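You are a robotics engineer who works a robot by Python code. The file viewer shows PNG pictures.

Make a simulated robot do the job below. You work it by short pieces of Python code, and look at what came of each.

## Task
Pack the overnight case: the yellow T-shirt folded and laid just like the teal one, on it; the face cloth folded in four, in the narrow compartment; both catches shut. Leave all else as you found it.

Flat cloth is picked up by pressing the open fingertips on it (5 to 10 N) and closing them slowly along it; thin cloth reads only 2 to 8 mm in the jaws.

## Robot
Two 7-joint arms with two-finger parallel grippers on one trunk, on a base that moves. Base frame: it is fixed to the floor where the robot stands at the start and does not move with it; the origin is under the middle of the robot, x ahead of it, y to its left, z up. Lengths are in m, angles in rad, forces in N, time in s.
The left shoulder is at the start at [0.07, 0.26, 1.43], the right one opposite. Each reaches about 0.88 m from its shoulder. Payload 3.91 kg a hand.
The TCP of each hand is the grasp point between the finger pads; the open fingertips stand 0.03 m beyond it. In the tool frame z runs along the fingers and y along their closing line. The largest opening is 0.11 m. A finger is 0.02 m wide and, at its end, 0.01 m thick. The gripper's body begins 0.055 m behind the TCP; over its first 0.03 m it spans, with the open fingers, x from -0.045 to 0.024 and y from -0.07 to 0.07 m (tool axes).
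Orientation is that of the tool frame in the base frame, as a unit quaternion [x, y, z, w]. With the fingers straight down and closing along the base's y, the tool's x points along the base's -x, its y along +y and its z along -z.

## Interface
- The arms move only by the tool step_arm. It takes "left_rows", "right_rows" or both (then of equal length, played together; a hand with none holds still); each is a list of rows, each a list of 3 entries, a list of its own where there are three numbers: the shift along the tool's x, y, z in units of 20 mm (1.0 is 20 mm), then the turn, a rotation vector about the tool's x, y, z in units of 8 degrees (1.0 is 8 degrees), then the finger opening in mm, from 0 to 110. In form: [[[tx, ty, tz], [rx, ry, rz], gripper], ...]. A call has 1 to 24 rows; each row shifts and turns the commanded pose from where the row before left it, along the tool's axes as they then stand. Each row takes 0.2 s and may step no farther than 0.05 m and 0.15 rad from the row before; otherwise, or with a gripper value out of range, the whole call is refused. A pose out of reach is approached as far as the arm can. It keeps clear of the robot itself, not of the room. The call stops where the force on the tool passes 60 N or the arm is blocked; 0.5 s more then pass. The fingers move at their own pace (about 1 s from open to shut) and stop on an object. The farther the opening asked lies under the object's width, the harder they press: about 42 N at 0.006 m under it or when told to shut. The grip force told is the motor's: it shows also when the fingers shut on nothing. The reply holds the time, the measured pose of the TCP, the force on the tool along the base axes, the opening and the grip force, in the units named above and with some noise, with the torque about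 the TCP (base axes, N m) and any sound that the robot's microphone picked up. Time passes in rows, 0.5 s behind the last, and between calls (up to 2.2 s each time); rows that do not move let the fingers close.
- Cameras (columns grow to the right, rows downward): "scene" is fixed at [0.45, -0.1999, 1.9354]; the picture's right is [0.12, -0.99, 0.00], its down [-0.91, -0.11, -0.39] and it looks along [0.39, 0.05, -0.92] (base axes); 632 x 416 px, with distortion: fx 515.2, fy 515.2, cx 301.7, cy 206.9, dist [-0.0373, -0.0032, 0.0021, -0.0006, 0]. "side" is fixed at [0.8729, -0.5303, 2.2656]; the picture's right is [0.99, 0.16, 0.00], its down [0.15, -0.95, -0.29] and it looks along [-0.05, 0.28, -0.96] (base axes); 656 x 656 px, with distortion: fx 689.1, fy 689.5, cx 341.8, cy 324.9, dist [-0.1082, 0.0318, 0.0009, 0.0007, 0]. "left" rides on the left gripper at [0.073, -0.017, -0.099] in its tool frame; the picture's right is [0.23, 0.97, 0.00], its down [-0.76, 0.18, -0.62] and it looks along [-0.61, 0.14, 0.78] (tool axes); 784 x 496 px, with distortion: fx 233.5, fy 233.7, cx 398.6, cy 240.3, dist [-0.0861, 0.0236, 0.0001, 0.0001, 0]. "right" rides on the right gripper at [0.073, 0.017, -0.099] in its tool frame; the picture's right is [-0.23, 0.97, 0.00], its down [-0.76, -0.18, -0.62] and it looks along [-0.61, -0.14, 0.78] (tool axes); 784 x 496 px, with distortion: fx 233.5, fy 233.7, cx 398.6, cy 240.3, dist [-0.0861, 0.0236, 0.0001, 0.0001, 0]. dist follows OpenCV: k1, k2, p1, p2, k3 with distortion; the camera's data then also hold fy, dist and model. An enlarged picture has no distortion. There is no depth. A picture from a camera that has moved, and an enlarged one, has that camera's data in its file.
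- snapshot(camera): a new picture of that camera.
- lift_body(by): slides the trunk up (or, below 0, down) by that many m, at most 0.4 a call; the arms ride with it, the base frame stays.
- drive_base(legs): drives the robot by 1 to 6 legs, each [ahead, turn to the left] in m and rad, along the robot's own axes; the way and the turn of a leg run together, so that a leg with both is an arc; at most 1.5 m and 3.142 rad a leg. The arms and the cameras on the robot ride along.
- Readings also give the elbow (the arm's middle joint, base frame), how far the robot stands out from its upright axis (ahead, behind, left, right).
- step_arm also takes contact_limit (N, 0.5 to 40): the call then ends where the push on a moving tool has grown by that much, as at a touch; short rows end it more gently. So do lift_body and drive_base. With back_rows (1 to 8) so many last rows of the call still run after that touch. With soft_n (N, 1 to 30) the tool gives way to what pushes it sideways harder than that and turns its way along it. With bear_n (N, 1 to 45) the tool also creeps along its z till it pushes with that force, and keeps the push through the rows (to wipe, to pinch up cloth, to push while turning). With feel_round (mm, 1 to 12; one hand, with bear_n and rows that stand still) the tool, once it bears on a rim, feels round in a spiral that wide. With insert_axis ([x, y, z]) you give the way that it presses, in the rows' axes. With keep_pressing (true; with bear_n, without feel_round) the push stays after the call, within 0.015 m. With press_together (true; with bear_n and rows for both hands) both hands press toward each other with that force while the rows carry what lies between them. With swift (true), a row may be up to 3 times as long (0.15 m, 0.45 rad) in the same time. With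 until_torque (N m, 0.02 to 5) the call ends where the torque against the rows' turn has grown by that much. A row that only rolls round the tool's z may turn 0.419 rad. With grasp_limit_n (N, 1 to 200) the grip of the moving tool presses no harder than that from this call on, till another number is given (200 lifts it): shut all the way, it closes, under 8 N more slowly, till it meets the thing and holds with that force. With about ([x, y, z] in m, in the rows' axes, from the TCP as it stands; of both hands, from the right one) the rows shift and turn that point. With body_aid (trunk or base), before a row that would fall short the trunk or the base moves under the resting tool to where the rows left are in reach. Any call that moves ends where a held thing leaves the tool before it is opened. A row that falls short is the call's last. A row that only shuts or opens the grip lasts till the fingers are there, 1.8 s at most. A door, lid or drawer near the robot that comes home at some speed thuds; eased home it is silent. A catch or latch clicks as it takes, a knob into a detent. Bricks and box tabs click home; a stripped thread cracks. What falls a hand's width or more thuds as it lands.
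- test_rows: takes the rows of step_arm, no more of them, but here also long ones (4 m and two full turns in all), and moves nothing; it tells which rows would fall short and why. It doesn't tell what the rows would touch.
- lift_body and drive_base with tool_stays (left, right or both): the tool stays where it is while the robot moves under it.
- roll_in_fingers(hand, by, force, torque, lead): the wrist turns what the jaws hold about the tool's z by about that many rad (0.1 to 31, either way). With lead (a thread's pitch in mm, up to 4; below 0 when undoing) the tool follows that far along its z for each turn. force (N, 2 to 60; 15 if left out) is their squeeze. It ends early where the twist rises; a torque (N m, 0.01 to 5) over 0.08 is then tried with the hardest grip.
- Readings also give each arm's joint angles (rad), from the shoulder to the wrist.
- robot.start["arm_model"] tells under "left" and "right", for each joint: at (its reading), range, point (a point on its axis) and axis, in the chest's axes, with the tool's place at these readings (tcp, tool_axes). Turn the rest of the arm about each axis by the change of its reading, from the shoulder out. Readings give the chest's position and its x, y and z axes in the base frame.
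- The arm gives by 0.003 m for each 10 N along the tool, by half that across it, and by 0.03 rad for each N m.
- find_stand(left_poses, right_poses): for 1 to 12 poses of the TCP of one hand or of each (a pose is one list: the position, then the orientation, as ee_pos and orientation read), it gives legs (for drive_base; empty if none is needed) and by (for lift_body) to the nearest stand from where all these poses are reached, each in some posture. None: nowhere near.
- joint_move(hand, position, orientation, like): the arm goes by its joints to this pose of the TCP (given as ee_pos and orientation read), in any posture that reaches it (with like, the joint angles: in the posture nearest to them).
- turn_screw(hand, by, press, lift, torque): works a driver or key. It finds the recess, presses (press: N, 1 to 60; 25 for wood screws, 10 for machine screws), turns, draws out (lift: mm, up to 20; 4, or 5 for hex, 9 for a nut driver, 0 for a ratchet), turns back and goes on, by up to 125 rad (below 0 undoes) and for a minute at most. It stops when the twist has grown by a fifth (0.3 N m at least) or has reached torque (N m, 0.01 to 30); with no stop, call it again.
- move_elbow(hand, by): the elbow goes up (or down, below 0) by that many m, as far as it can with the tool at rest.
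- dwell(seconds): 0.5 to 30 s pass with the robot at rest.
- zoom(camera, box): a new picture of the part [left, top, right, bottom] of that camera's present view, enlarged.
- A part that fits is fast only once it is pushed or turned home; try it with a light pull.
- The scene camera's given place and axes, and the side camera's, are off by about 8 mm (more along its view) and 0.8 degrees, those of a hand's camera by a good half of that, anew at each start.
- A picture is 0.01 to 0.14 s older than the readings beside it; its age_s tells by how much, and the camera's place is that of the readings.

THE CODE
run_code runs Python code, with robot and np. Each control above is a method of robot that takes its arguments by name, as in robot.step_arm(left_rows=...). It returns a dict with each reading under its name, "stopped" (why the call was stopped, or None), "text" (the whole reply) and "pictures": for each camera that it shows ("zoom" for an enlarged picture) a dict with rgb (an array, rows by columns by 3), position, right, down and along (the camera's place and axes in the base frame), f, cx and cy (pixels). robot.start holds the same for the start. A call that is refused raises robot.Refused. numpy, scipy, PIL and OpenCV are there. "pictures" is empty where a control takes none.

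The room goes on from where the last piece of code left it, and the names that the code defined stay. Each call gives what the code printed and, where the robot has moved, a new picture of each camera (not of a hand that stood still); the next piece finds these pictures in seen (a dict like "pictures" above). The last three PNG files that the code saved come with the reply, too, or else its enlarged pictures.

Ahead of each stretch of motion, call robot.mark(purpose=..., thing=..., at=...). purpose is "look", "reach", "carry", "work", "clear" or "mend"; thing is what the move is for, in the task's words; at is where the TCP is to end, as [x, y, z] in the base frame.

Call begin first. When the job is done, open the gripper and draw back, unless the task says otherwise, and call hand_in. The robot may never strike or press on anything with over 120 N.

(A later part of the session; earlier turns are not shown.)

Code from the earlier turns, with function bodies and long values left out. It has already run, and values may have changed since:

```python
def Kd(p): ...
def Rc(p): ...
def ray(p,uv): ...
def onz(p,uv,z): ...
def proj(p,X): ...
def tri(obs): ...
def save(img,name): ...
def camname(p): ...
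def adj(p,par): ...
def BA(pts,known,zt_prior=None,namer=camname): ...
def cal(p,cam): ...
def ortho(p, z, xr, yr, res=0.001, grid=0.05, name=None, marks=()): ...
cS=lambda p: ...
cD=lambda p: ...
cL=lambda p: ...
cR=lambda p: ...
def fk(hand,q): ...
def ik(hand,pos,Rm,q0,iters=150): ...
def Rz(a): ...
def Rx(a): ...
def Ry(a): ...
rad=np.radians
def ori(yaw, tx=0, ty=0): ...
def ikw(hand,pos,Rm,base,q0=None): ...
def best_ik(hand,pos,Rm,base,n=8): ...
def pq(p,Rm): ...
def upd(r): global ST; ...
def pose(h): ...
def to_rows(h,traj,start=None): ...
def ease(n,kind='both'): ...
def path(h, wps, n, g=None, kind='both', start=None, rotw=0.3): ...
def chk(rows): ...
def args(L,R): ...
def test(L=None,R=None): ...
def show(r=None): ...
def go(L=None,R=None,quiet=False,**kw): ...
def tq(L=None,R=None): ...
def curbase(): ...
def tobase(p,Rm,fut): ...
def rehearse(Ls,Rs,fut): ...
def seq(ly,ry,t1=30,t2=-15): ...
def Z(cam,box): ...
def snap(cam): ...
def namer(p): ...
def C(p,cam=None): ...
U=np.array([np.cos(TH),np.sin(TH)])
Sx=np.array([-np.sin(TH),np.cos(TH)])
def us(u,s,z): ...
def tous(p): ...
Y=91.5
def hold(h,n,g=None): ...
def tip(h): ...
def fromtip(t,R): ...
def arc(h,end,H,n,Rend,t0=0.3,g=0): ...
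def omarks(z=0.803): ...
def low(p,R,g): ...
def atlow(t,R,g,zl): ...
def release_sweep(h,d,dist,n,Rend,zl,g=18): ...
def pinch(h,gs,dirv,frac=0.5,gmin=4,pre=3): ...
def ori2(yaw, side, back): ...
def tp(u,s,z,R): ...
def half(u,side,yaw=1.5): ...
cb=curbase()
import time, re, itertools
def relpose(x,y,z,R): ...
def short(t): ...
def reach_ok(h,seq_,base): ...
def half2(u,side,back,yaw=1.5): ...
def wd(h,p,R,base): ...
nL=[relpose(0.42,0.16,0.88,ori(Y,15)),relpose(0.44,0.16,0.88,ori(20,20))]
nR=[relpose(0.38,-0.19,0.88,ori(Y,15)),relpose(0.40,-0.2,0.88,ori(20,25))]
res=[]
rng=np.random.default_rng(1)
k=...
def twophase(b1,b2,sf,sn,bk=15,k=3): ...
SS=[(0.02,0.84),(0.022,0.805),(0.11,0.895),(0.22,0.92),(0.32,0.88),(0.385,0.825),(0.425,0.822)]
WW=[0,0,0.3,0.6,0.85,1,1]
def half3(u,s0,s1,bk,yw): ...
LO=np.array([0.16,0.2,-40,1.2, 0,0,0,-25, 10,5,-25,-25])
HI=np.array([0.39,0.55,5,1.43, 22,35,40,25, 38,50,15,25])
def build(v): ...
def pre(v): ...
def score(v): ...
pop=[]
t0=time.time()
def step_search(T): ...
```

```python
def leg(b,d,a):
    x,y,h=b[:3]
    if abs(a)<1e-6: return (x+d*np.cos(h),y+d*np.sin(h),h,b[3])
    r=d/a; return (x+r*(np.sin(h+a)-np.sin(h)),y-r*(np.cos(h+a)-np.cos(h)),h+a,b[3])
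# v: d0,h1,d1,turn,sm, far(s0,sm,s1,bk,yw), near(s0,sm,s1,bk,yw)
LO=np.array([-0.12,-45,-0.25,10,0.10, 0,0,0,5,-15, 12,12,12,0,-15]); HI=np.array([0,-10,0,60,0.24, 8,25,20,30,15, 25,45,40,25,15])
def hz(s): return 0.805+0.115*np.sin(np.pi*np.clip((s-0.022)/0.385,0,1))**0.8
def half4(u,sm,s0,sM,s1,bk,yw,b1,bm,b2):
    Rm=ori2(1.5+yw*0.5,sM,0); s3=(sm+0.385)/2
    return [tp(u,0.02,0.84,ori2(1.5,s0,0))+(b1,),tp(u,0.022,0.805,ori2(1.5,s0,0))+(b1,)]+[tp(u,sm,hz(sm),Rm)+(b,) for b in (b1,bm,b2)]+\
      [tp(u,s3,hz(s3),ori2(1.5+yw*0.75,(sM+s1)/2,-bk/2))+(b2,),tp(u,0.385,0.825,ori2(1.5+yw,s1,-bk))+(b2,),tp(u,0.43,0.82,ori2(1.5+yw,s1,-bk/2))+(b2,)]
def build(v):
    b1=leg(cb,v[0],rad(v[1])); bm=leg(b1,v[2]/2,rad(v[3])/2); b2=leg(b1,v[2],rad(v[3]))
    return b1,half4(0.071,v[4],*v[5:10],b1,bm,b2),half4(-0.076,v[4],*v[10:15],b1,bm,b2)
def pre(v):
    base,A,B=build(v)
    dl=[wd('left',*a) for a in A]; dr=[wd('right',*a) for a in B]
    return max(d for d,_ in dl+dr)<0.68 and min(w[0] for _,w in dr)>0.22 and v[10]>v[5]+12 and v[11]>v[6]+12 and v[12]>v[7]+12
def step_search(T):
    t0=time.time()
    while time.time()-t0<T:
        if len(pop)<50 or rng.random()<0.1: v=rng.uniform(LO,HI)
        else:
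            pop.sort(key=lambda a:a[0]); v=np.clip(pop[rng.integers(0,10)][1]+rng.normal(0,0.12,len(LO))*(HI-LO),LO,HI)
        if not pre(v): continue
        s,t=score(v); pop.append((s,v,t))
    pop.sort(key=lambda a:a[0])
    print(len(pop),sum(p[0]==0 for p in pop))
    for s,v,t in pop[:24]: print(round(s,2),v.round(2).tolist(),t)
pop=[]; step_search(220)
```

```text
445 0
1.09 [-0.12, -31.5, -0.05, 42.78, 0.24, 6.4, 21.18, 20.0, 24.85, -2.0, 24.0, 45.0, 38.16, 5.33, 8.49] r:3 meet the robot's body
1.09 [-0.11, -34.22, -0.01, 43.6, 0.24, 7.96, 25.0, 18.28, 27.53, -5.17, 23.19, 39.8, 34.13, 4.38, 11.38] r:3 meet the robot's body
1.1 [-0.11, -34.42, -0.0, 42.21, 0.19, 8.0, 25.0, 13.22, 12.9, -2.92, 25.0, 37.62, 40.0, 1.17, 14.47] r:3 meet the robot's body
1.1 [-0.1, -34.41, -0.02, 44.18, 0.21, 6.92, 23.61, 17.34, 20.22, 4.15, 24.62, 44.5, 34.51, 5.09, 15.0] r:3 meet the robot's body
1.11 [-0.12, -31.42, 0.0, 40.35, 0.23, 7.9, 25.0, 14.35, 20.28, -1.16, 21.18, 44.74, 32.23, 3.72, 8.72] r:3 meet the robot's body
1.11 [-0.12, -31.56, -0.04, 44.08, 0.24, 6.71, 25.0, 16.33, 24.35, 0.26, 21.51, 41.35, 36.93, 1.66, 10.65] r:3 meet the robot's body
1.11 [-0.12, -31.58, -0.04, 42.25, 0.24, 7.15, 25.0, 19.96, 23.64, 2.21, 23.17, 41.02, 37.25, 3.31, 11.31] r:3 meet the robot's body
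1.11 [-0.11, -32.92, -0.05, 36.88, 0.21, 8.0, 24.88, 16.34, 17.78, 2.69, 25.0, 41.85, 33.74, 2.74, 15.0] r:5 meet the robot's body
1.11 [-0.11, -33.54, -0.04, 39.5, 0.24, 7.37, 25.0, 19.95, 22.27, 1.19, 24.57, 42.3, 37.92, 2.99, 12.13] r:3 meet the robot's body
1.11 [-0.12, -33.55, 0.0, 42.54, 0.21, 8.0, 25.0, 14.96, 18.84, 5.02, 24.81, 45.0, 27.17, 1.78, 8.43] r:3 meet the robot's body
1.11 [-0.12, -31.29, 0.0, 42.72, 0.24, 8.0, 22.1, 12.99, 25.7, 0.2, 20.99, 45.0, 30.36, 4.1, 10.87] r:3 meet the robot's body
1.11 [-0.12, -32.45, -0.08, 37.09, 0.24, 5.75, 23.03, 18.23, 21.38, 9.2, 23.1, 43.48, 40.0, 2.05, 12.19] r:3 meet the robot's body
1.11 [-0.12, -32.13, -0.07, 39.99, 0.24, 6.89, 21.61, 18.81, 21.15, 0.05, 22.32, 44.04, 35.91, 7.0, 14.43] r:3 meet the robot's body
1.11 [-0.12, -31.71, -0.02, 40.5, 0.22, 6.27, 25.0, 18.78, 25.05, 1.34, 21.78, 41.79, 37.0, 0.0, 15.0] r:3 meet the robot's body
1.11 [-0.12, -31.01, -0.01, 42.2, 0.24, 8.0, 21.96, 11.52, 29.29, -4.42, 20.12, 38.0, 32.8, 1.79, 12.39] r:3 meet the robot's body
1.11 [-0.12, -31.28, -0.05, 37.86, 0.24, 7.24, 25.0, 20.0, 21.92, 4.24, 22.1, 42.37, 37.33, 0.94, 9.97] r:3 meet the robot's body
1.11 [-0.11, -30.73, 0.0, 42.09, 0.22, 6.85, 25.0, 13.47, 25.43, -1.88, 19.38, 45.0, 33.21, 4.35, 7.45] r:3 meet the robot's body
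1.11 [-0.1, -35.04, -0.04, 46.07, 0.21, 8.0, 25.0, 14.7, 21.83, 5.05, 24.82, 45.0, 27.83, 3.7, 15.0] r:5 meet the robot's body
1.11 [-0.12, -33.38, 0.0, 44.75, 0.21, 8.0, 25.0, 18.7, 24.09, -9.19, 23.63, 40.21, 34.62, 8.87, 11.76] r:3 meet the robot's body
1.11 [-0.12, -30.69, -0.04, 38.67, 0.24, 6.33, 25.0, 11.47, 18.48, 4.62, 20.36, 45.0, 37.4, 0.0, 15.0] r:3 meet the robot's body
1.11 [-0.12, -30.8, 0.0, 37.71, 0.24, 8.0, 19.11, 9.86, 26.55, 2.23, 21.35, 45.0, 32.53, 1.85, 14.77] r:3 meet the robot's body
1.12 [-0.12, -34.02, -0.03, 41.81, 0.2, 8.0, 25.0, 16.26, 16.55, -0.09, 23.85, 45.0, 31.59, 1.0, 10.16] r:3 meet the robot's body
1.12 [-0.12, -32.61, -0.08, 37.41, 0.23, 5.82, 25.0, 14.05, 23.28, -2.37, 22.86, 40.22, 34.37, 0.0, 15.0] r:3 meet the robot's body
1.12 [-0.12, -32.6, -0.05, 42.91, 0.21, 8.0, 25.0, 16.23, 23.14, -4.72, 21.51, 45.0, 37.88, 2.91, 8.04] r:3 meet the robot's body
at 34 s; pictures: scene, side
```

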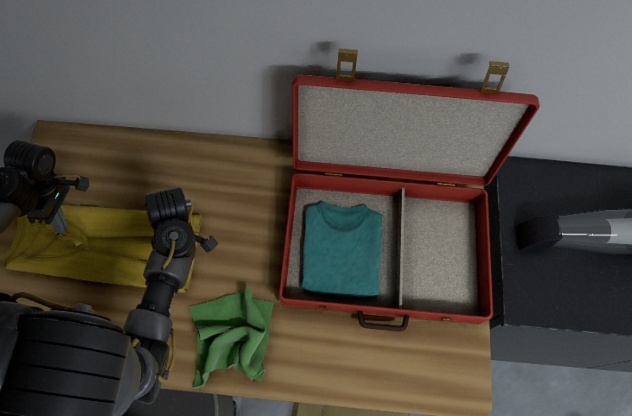

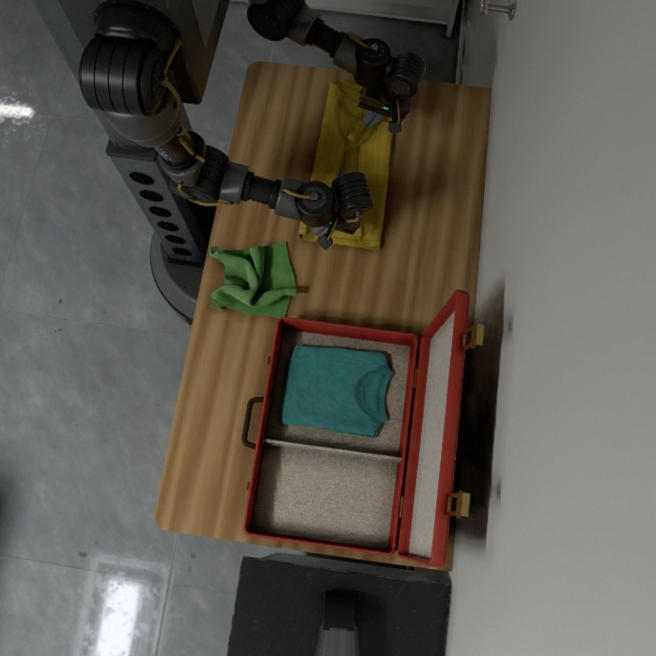

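```python
b1=leg(cb,-0.11,rad(-33)); print(b1)
pR,RR=pose('right')
L=release_sweep('left',U,0.05,7,ori(Y,0),0.812,g=16)
R=release_sweep('right',U,0.06,7,ori(Y,0),0.8075,g=16)
R=[(p+np.r_[U,0]*0.004*min(i+1,2)/2,Rm,g) for i,(p,Rm,g) in enumerate(R)]
hl=tobase(*tp(0.071,0.03,0.875,ori2(1.5,22,0)),b1); hr=tobase(*tp(-0.076,0.03,0.875,ori2(1.5,38,0)),b1)
print(hl[0],hr[0])
n=14
L+=path('left',[(L[-1][0]+[0.025,0,0.035],ori(Y-10,6)),hl],n,g=44,start=L[-1][:2],kind='out')
R+=path('right',[(R[-1][0]+[0.012,0.01,0.04],ori(Y-10,10)),hr],n,g=44,start=R[-1][:2],kind='out')
print(tq(L,R),chk(to_rows('left',L)),chk(to_rows('right',R)))
# rehearse what follows from the posture that this leaves
def follow(v):
    b1_,A,B=build(v); A=A[1:]; B=B[1:]
    pl=[s[:2]+(cb,) for s in (L[8],L[12],L[17],L[-1])]; pr=[s[:2]+(cb,) for s in (R[8],R[12],R[17],R[-1])]
    return short(rehearse(pl+A,pr+B,b1_))
for v in ([-0.11,-33,0,42,0.21,8,25,15,20,0,25,45,35,4,10],[-0.11,-33,-0.03,42,0.21,8,25,17,25,0,25,45,36,4,10],[-0.11,-33,0,45,0.19,5,22,14,25,0,22,42,35,10,10]):
    print(v,follow(np.array(v,float)))
```

```text
(np.float64(0.2861816064518703), np.float64(0.3205116518932326), np.float64(-0.5759586531581288), 1.4299)
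[0.9587 0.4195 0.9028] [0.8316 0.3321 0.8986]
every row is in reach (np.float64(0.029), np.float64(0.121)) (np.float64(0.028), np.float64(0.138))
[-0.11, -33, 0, 42, 0.21, 8, 25, 15, 20, 0, 25, 45, 35, 4, 10] r:6 meet the robot's body
[-0.11, -33, -0.03, 42, 0.21, 8, 25, 17, 25, 0, 25, 45, 36, 4, 10] r:6 meet the robot's body
[-0.11, -33, 0, 45, 0.19, 5, 22, 14, 25, 0, 22, 42, 35, 10, 10] l:8 meet the robot's body | r:5 meet the robot's body
at 34 s; pictures: scene, side
```

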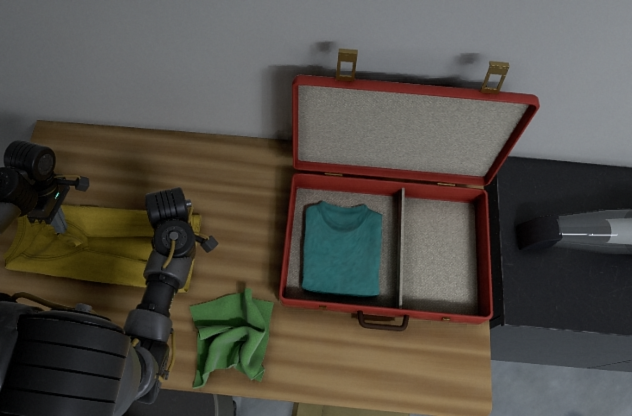

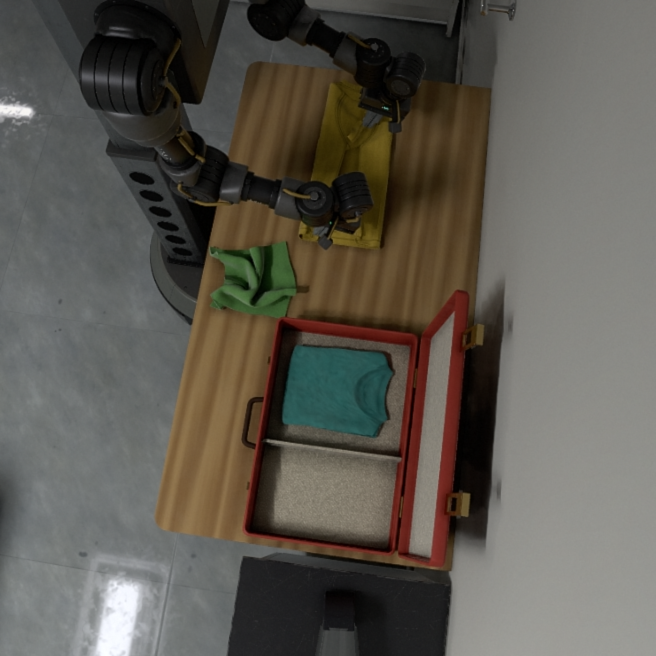

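```python
robot.mark(purpose='clear',thing='yellow T-shirt',at=[float(x) for x in L[-1][0]])
go(L,R)
zs=Z('side',[230,50,500,290]); zsc=Z('scene',[0,170,230,320])
o=ortho(C(zs),0.805,(0.58,0.95),(0.03,0.58),0.0006,name='o1.png',marks=omarks())
o=ortho(C(zsc),0.805,(0.58,0.95),(0.03,0.58),0.0006,name='o2.png',marks=omarks())
```

```text
t 38.6 stopped None base [0.3902, 0.2897, -0.0] chest z 1.4298
  left [0.9594, 0.4199, 0.9011] z [ 0.3   0.21 -0.93] y [-0.57  0.82  0.  ] F [-0.4, 0.0, -0.3] w 0.0439 gf 0.0 elb [0.656, 0.566, 1.104] q [0.475, 0.099, -0.724, 1.286, -0.159, -1.482, 1.428]
  right [0.8305, 0.3321, 0.899] z [ 0.51  0.35 -0.79] y [-0.57  0.82 -0.  ] F [-1.9, -0.8, -1.5] w 0.0434 gf 0.1 elb [0.474, 0.096, 1.056] q [-0.035, -0.127, -0.628, 1.606, 0.204, -0.97, -0.23]
  > left joints allow a turn about the tool's z of: [6.283, -2.793]
  > right joints allow a turn about the tool's z of: [0.0, -5.411]
at 39 s; pictures: scene, right, left, side, o1.png, o2.png
```

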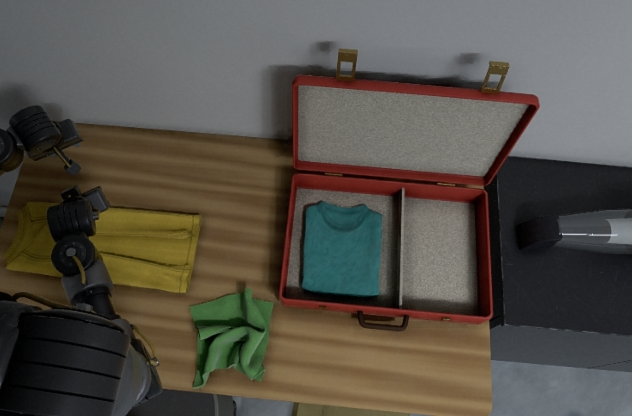

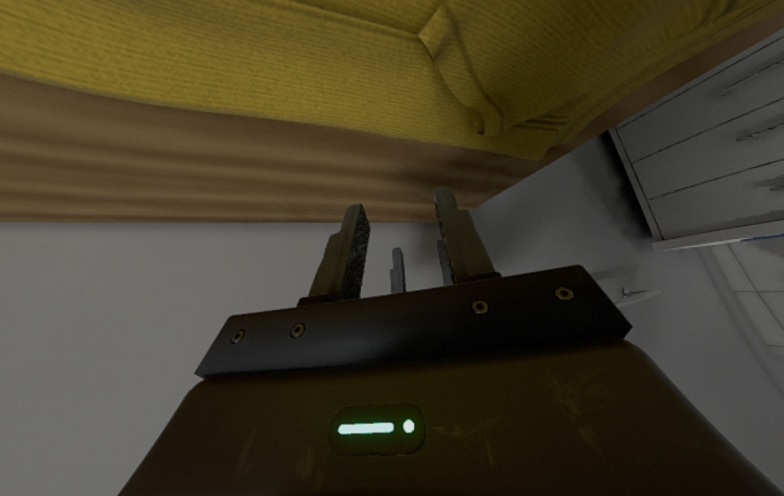

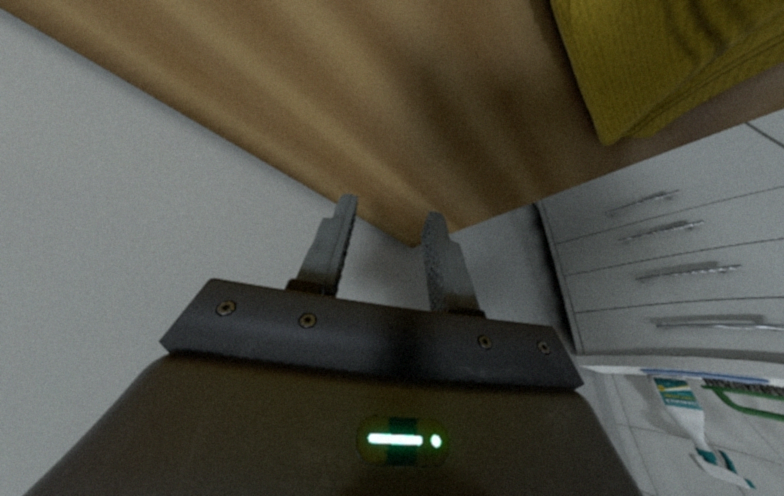

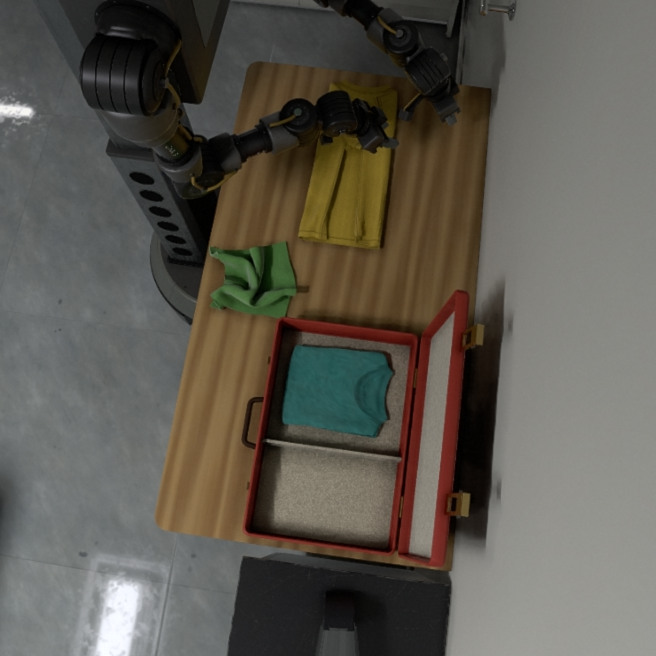

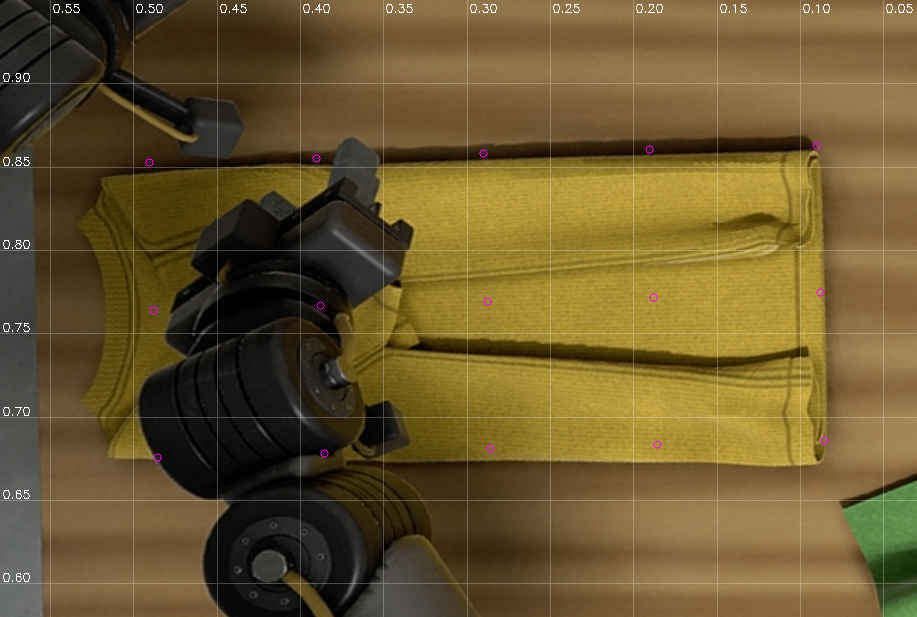

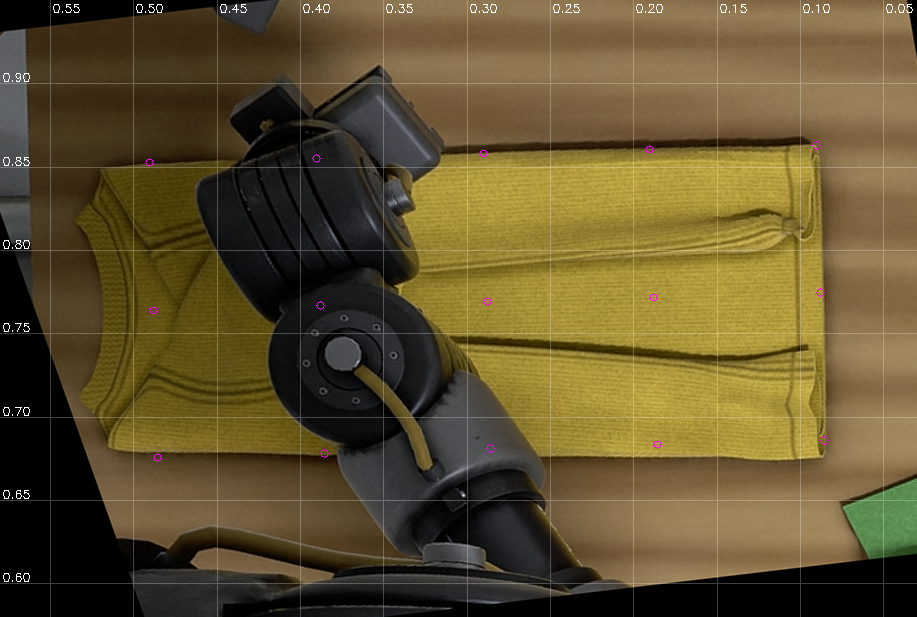

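```python
cb=curbase()
def half4(u,u1,sm,s0,sM,s1,bk,yw,b1,bm,b2,y0=0):
    Rm=ori2(1.5+(y0+yw)*0.5,sM,0); s3=(sm+0.385)/2; um=(u+u1)/2
    return [tp(u,0.022,0.805,ori2(1.5+y0,s0,0))+(b1,)]+[tp(um,sm,hz(sm),Rm)+(b,) for b in (b1,bm,b2)]+\
      [tp(u1,s3,hz(s3),ori2(1.5+yw*0.75,(sM+s1)/2,-bk/2))+(b2,),tp(u1,0.385,0.825,ori2(1.5+yw,s1,-bk))+(b2,),tp(u1,0.43,0.82,ori2(1.5+yw,s1,-bk/2))+(b2,)]
def build(v):
    b1=leg(cb,v[0],rad(v[1])); bm=leg(b1,v[2]/2,rad(v[3])/2); b2=leg(b1,v[2],rad(v[3]))
    return b1,half4(0.072,0.067,v[4],*v[5:10],b1,bm,b2),half4(-0.087,-0.079,v[4],*v[10:15],b1,bm,b2,y0=v[15])
nL=[];nR=[]
LO=np.array([-0.16,-45,-0.15,20,0.10, 0,0,0,5,-10, 10,12,12,0,-10,0]); HI=np.array([-0.04,-15,0,55,0.24, 12,28,22,30,15, 30,48,42,25,20,15])
def pre(v):
    base,A,B=build(v)
    dl=[wd('left',*a) for a in A]; dr=[wd('right',*a) for a in B]
    return max(d for d,_ in dl+dr)<0.68 and min(w[0] for _,w in dr)>0.2 and v[10]>v[5]+9 and v[11]>v[6]+9 and v[12]>v[7]+11
pop=[]
for v in ([-0.11,-33,0,42,0.21,8,25,15,20,0,25,45,35,4,10,5],[-0.11,-33,0,42,0.17,8,25,15,20,0,25,40,35,4,10,10],[-0.12,-30,-0.03,40,0.17,8,25,17,25,0,25,38,36,4,10,10]):
    v=np.array(v,float); s,t=score(v); pop.append((s,v,t)); print(s,t)
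def step_search(T,sig=0.1):
    t0=time.time()
    while time.time()-t0<T:
        pop.sort(key=lambda a:a[0]); good=max(min(8,len(pop)),sum(p[0]==0 for p in pop))
        v=np.clip(pop[rng.integers(0,good)][1]+rng.normal(0,sig,len(LO))*(HI-LO),LO,HI)
        if not pre(v): continue
        s,t=score(v); pop.append((s,v,t))
    pop.sort(key=lambda a:a[0])
    print(len(pop),sum(p[0]==0 for p in pop))
    for s,v,t in pop[:12]: print(round(s,2),v.round(2).tolist(),t)
    G=np.array([p[1] for p in pop if p[0]==0])
    if len(G): print('mean',G.mean(0).round(2).tolist(),'sd',G.std(0).round(2).tolist(),score(G.mean(0)))
step_search(150)
```

```text
0 every row is in reach
0 every row is in reach
1.444 l:4 meet the robot's body
442 165
0 [-0.11, -33.0, 0.0, 42.0, 0.21, 8.0, 25.0, 15.0, 20.0, 0.0, 25.0, 45.0, 35.0, 4.0, 10.0, 5.0] every row is in reach
0 [-0.11, -33.0, 0.0, 42.0, 0.17, 8.0, 25.0, 15.0, 20.0, 0.0, 25.0, 40.0, 35.0, 4.0, 10.0, 10.0] every row is in reach
0 [-0.1, -34.79, -0.04, 42.71, 0.18, 7.66, 26.62, 17.88, 16.74, 1.47, 24.11, 44.27, 39.1, 0.78, 7.38, 11.63] every row is in reach
0 [-0.13, -27.58, -0.0, 42.47, 0.23, 9.75, 22.13, 17.81, 13.88, -4.82, 27.63, 47.67, 30.23, 7.86, 1.58, 8.16] every row is in reach
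0 [-0.1, -27.61, 0.0, 43.53, 0.21, 9.22, 23.7, 18.74, 16.64, 1.35, 24.55, 41.9, 33.31, 1.34, 3.11, 5.3] every row is in reach
0 [-0.12, -27.79, 0.0, 42.49, 0.23, 10.2, 20.79, 17.4, 12.66, -4.19, 27.03, 46.89, 30.86, 7.02, 1.88, 8.19] every row is in reach
0 [-0.1, -33.36, -0.02, 43.18, 0.18, 8.3, 24.98, 14.73, 20.91, -0.48, 24.66, 44.24, 37.54, 4.16, 9.57, 9.05] every row is in reach
0 [-0.13, -28.6, -0.02, 41.82, 0.21, 11.2, 27.41, 19.32, 15.7, -3.44, 26.99, 47.99, 35.0, 6.88, 4.98, 8.72] every row is in reach
0 [-0.1, -34.24, -0.01, 43.7, 0.2, 7.87, 26.61, 15.88, 16.86, -2.18, 27.48, 46.69, 37.64, 4.16, 9.46, 4.4] every row is in reach
0 [-0.09, -30.62, -0.0, 45.33, 0.22, 9.8, 20.46, 20.81, 13.8, 2.6, 25.19, 39.18, 32.93, 0.14, 0.61, 5.62] every row is in reach
0 [-0.12, -29.9, -0.01, 40.93, 0.2, 7.34, 28.0, 14.78, 20.63, 0.61, 27.4, 43.37, 36.9, 5.62, 5.64, 4.1] every row is in reach
0 [-0.11, -31.19, 0.0, 44.43, 0.2, 7.75, 28.0, 17.67, 19.72, 0.45, 23.99, 48.0, 34.99, 2.67, 5.68, 4.84] every row is in reach
mean [-0.1, -32.5, -0.01, 44.15, 0.2, 8.23, 26.11, 16.04, 19.3, -2.58, 25.63, 43.0, 36.75, 4.48, 11.65, 6.19] sd [0.02, 4.28, 0.01, 4.7, 0.02, 1.73, 2.48, 3.35, 5.59, 4.19, 3.3, 3.57, 3.71, 2.95, 5.3, 2.33] (0, 'every row is in reach')
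at 39 s; pictures: scene, side
```

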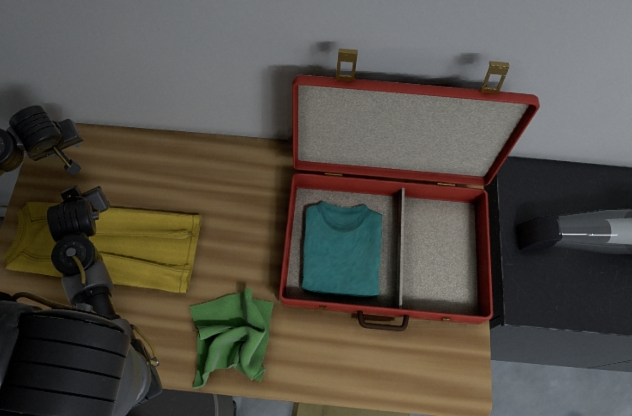

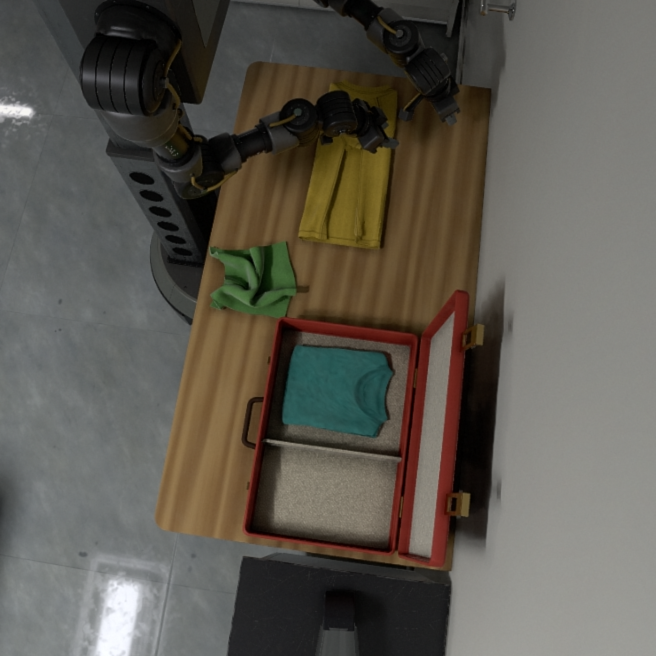

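```python
V=np.array([-0.1,-32.5,-0.01,44.15,0.2,8.23,26.11,16.04,19.3,-2.58,25.63,43.0,36.75,4.48,11.65,6.19])
robot.mark(purpose='reach',thing='yellow T-shirt',at=[0.84,0.11,0.90])
r=upd(robot.drive_base(legs=[[-0.10,rad(-32.5)]])); show(r)
zs=Z('side',[230,50,500,290])
o=ortho(C(zs),0.805,(0.58,0.95),(0.03,0.58),0.0006,name='o1.png',marks=omarks())
```

```text
t 41.6 stopped None base [0.2951, 0.3211, -0.568] chest z 1.4303
  left [0.8457, 0.1228, 0.9013] z [ 0.37  0.01 -0.93] y [-0.03  1.    0.  ] F [-0.3, -0.2, -0.1] w 0.0439 gf 0.1 elb [0.668, 0.409, 1.104] q [0.471, 0.098, -0.717, 1.285, -0.164, -1.477, 1.419]
  right [0.6891, 0.1179, 0.8996] z [ 0.62  0.02 -0.79] y [-0.04  1.   -0.  ] F [-2.2, 0.1, -1.5] w 0.0434 gf 0.0 elb [0.263, 0.097, 1.055] q [-0.016, -0.098, -0.665, 1.606, 0.192, -0.976, -0.168]
at 42 s; pictures: scene, right, left, side, o1.png
```

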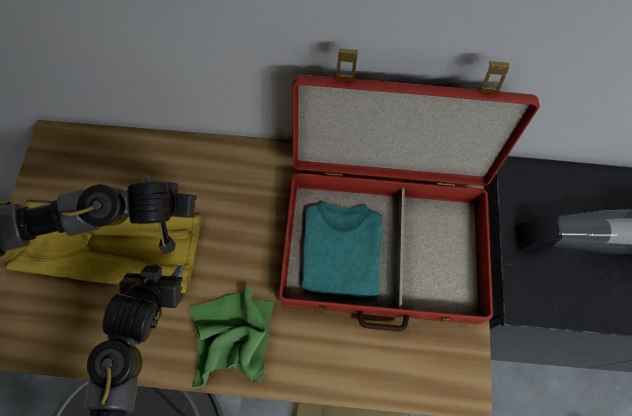

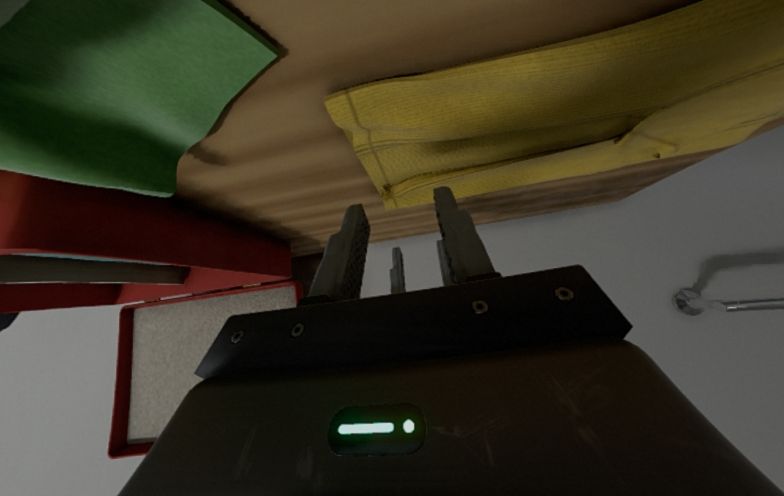

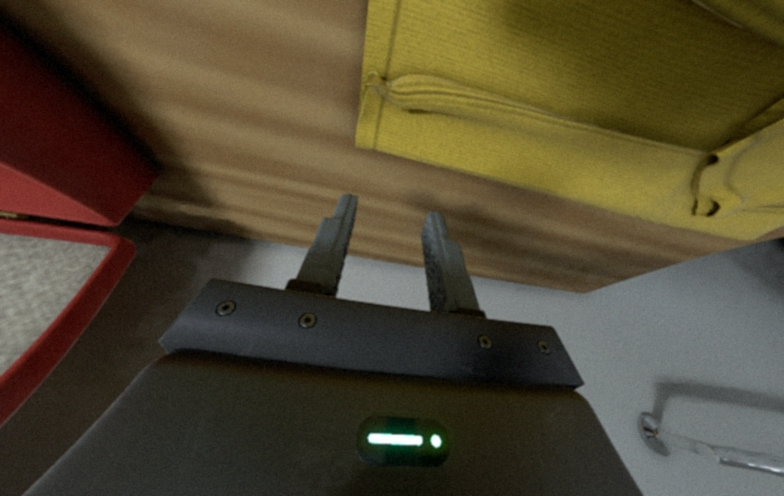

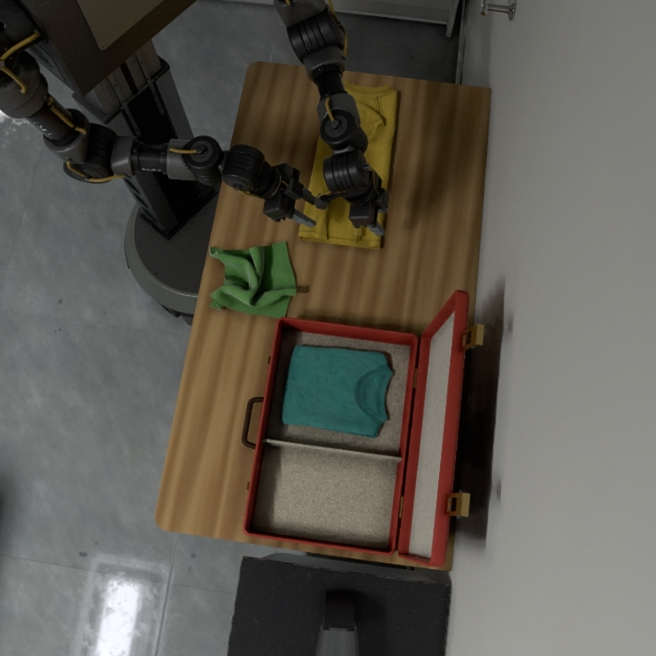

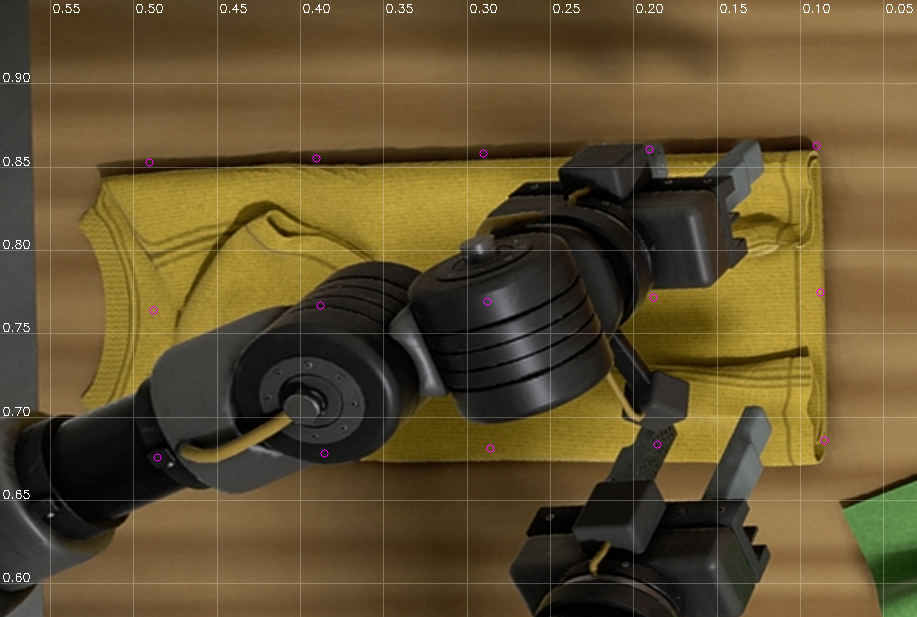

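```python
cb=curbase()
RL=ori2(1.5,9,0); RR=ori2(6,26,0)
pl=atlow(us(0.068,0.025,0.81),RL,38,0.8085); pr=atlow(us(-0.080,0.026,0.81),RR,38,0.8085)
n=7
L=path('left',[(pl[0]+[0,0,0.025],ori2(1.5,13,0)),pl[:2]],n,g=38); R=path('right',[(pr[0]+[0,0,0.025],ori2(5,31,0)),pr[:2]],n,g=38)
t=tq(L,R); print(t,chk(to_rows('left',L)),chk(to_rows('right',R)))
V2=V.copy(); V2[0]=0;V2[1]=0
b1,A,B=build(V2); print(short(rehearse([l[:2] for l in L[1::2]]+[L[-1][:2]]+A[1:],[l[:2] for l in R[1::2]]+[R[-1][:2]]+B[1:],b1)))
if t.startswith('every'):
    robot.mark(purpose='reach',thing='yellow T-shirt',at=[float(x) for x in L[-1][0]])
    go(L,R)
    gs=[34,30,26,22,18,14,10,0,0]
    robot.mark(purpose='work',thing='yellow T-shirt',at=[float(x) for x in L[-1][0]+[0,0.016,-0.004]])
    go(pinch('left',gs,Sx,gmin=6,pre=4),pinch('right',gs,Sx,gmin=6,pre=4),bear_n=8)
    b1z=Z('left',[290,120,490,280]); b2z=Z('right',[300,120,500,280])
```

```text
every row is in reach (np.float64(0.011), np.float64(0.041)) (np.float64(0.011), np.float64(0.04))
OK
t 43.4 stopped None base [0.2951, 0.3211, -0.568] chest z 1.4303
  left [0.8377, 0.1149, 0.8392] z [ 0.16  0.   -0.99] y [-0.02  1.    0.  ] F [-0.8, 0.2, 1.4] w 0.0379 gf 0.0 elb [0.653, 0.368, 1.11] q [0.49, -0.031, -0.482, 0.953, -0.25, -1.319, 1.285]
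  right [0.6819, 0.1112, 0.8387] z [ 0.44  0.04 -0.9 ] y [-0.1   0.99 -0.  ] F [-1.4, 0.1, -0.9] w 0.0374 gf 0.1 elb [0.292, 0.091, 1.06] q [0.056, -0.133, -0.604, 1.389, 0.093, -1.054, -0.164]
  > left joints allow a turn about the tool's z of: [6.283, -1.571]
  > right joints allow a turn about the tool's z of: [0.0, -5.411]
t 51.1 stopped None base [0.2951, 0.3211, -0.568] chest z 1.4303
  left [0.8381, 0.1295, 0.8354] z [ 0.16  0.   -0.99] y [-0.03  1.   -0.  ] F [-1.4, 0.6, 7.9] w 0.0038 gf 42.0 elb [0.65, 0.381, 1.104] q [0.461, -0.009, -0.466, 0.99, -0.255, -1.321, 1.276]
  right [0.6854, 0.1267, 0.8347] z [ 0.44  0.04 -0.89] y [-0.1   0.99 -0.01] F [-1.2, -0.7, 8.0] w 0.0024 gf 20.8 elb [0.298, 0.096, 1.061] q [0.065, -0.148, -0.648, 1.349, 0.133, -1.023, -0.161]
  > left joints allow a turn about the tool's z of: [6.283, -1.571]
  > right joints allow a turn about the tool's z of: [0.0, -5.411]
at 51 s; pictures: scene, right, left, side, 1540_zoom.png, 1541_zoom.png
```

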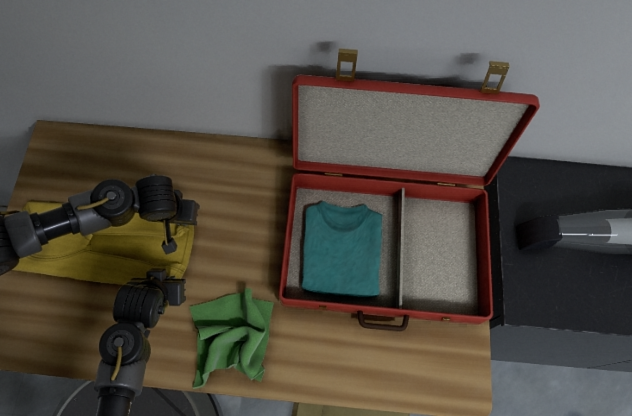

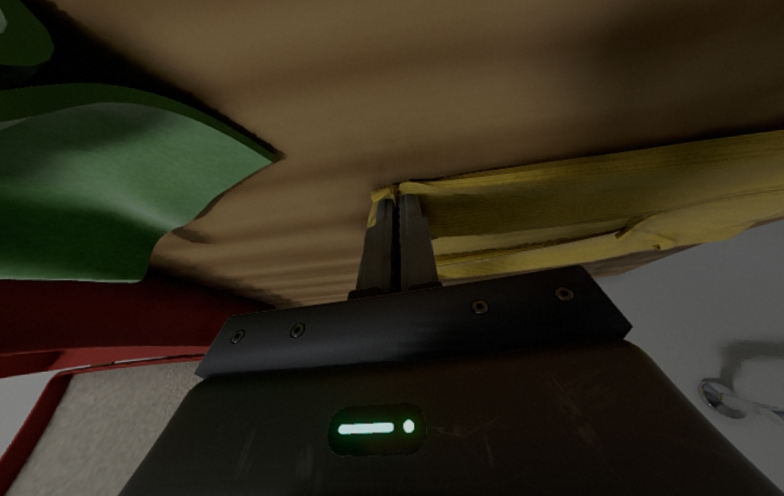

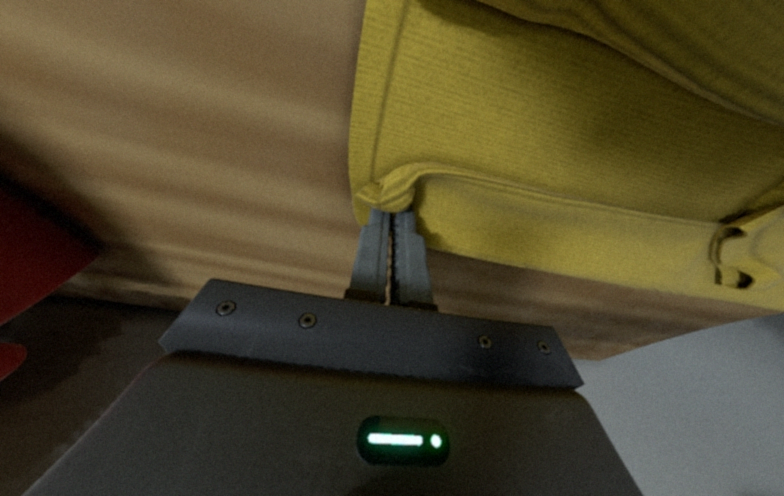

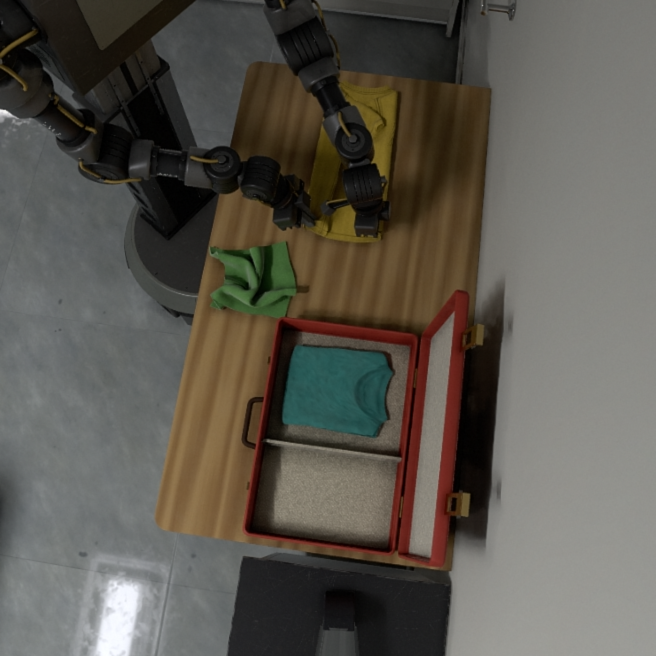

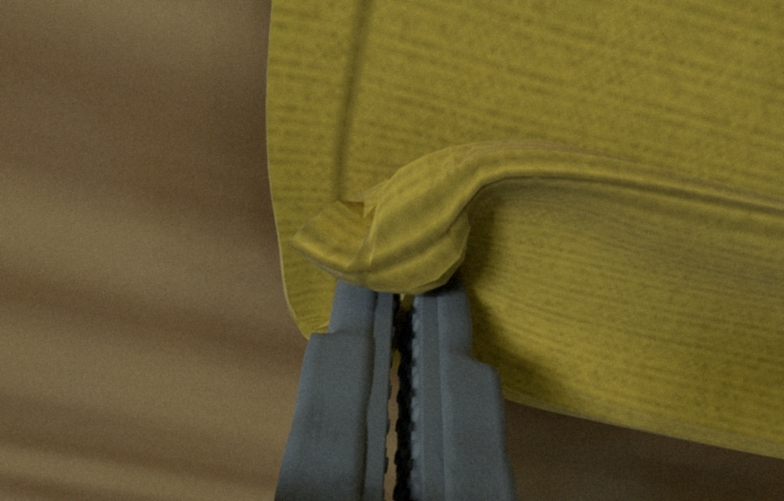

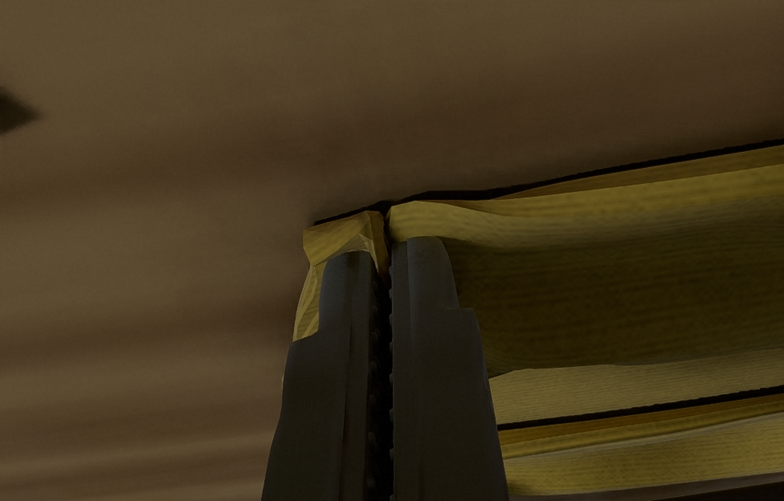

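```python
zs=Z('side',[270,170,420,270]); zsc=Z('scene',[110,180,230,320])
o=ortho(C(zs),0.805,(0.62,0.92),(0.03,0.28),0.0004,name='o1.png',marks=omarks())
o=ortho(C(zsc),0.805,(0.62,0.92),(0.03,0.28),0.0004,name='o2.png',marks=omarks())
print(tous(tip('left')),tous(tip('right')))
```

```text
[0.0691 0.0396] [-0.0749  0.0417]
at 51 s; pictures: o1.png, o2.png
```

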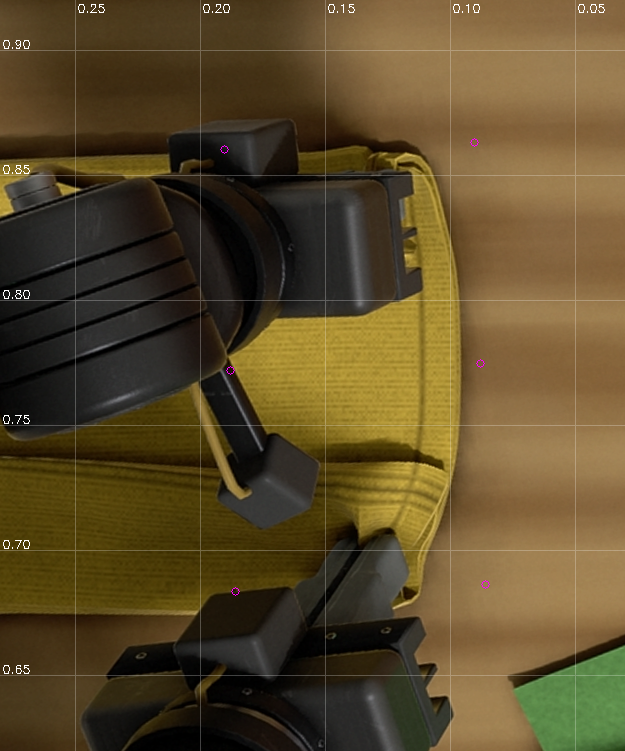

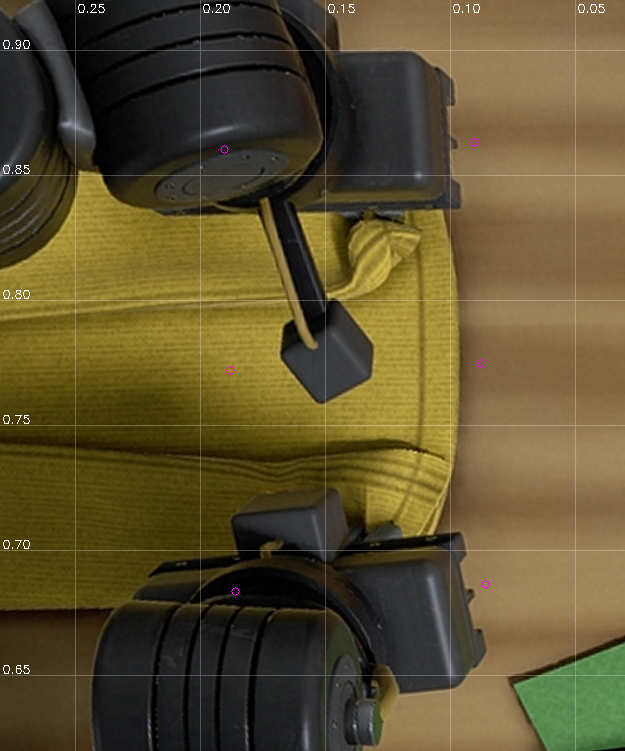

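```python
n=12
L=path('left',[tp(0.069,0.065,0.85,ori2(1.5,15,0)),tp(0.069,0.125,0.90,ori2(1,22,0)),tp(0.068,0.20,0.922,ori2(0.5,26,0))],n,g=0)
R=path('right',[tp(-0.075,0.067,0.85,ori2(7,32,0)),tp(-0.075,0.127,0.90,ori2(9,39,0)),tp(-0.075,0.20,0.922,ori2(10,43,0))],n,g=0)
t=tq(L,R); print(t,chk(to_rows('left',L)),chk(to_rows('right',R)))
b1,A,B=build(V2); print(short(rehearse([l[:2] for l in L[1::2]]+A[2:],[l[:2] for l in R[1::2]]+B[2:],b1)))
if t.startswith('every'):
    robot.mark(purpose='work',thing='yellow T-shirt',at=[float(x) for x in L[-1][0]])
    go(L,R)
```

```text
every row is in reach (np.float64(0.022), np.float64(0.036)) (np.float64(0.021), np.float64(0.034))
OK
t 54.1 stopped None base [0.2951, 0.3211, -0.568] chest z 1.4301
  left [0.8247, 0.2905, 0.9455] z [ 0.43  0.01 -0.9 ] y [-0.01  1.    0.  ] F [-0.7, 0.3, -0.6] w 0.0037 gf 41.6 elb [0.622, 0.572, 1.08] q [0.112, 0.387, -0.499, 1.913, -0.213, -1.62, 1.325]
  right [0.6748, 0.2825, 0.9393] z [ 0.66  0.12 -0.74] y [-0.17  0.99  0.  ] F [-1.9, 0.5, -1.8] w 0.0024 gf 20.4 elb [0.291, 0.105, 1.061] q [0.075, -0.131, -1.244, 1.588, 0.586, -0.99, -0.094]
  > left joints allow a turn about the tool's z of: [5.061, -2.618]
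  > right joints allow a turn about the tool's z of: [0.0, -4.363]
at 54 s; pictures: scene, right, left, side
```

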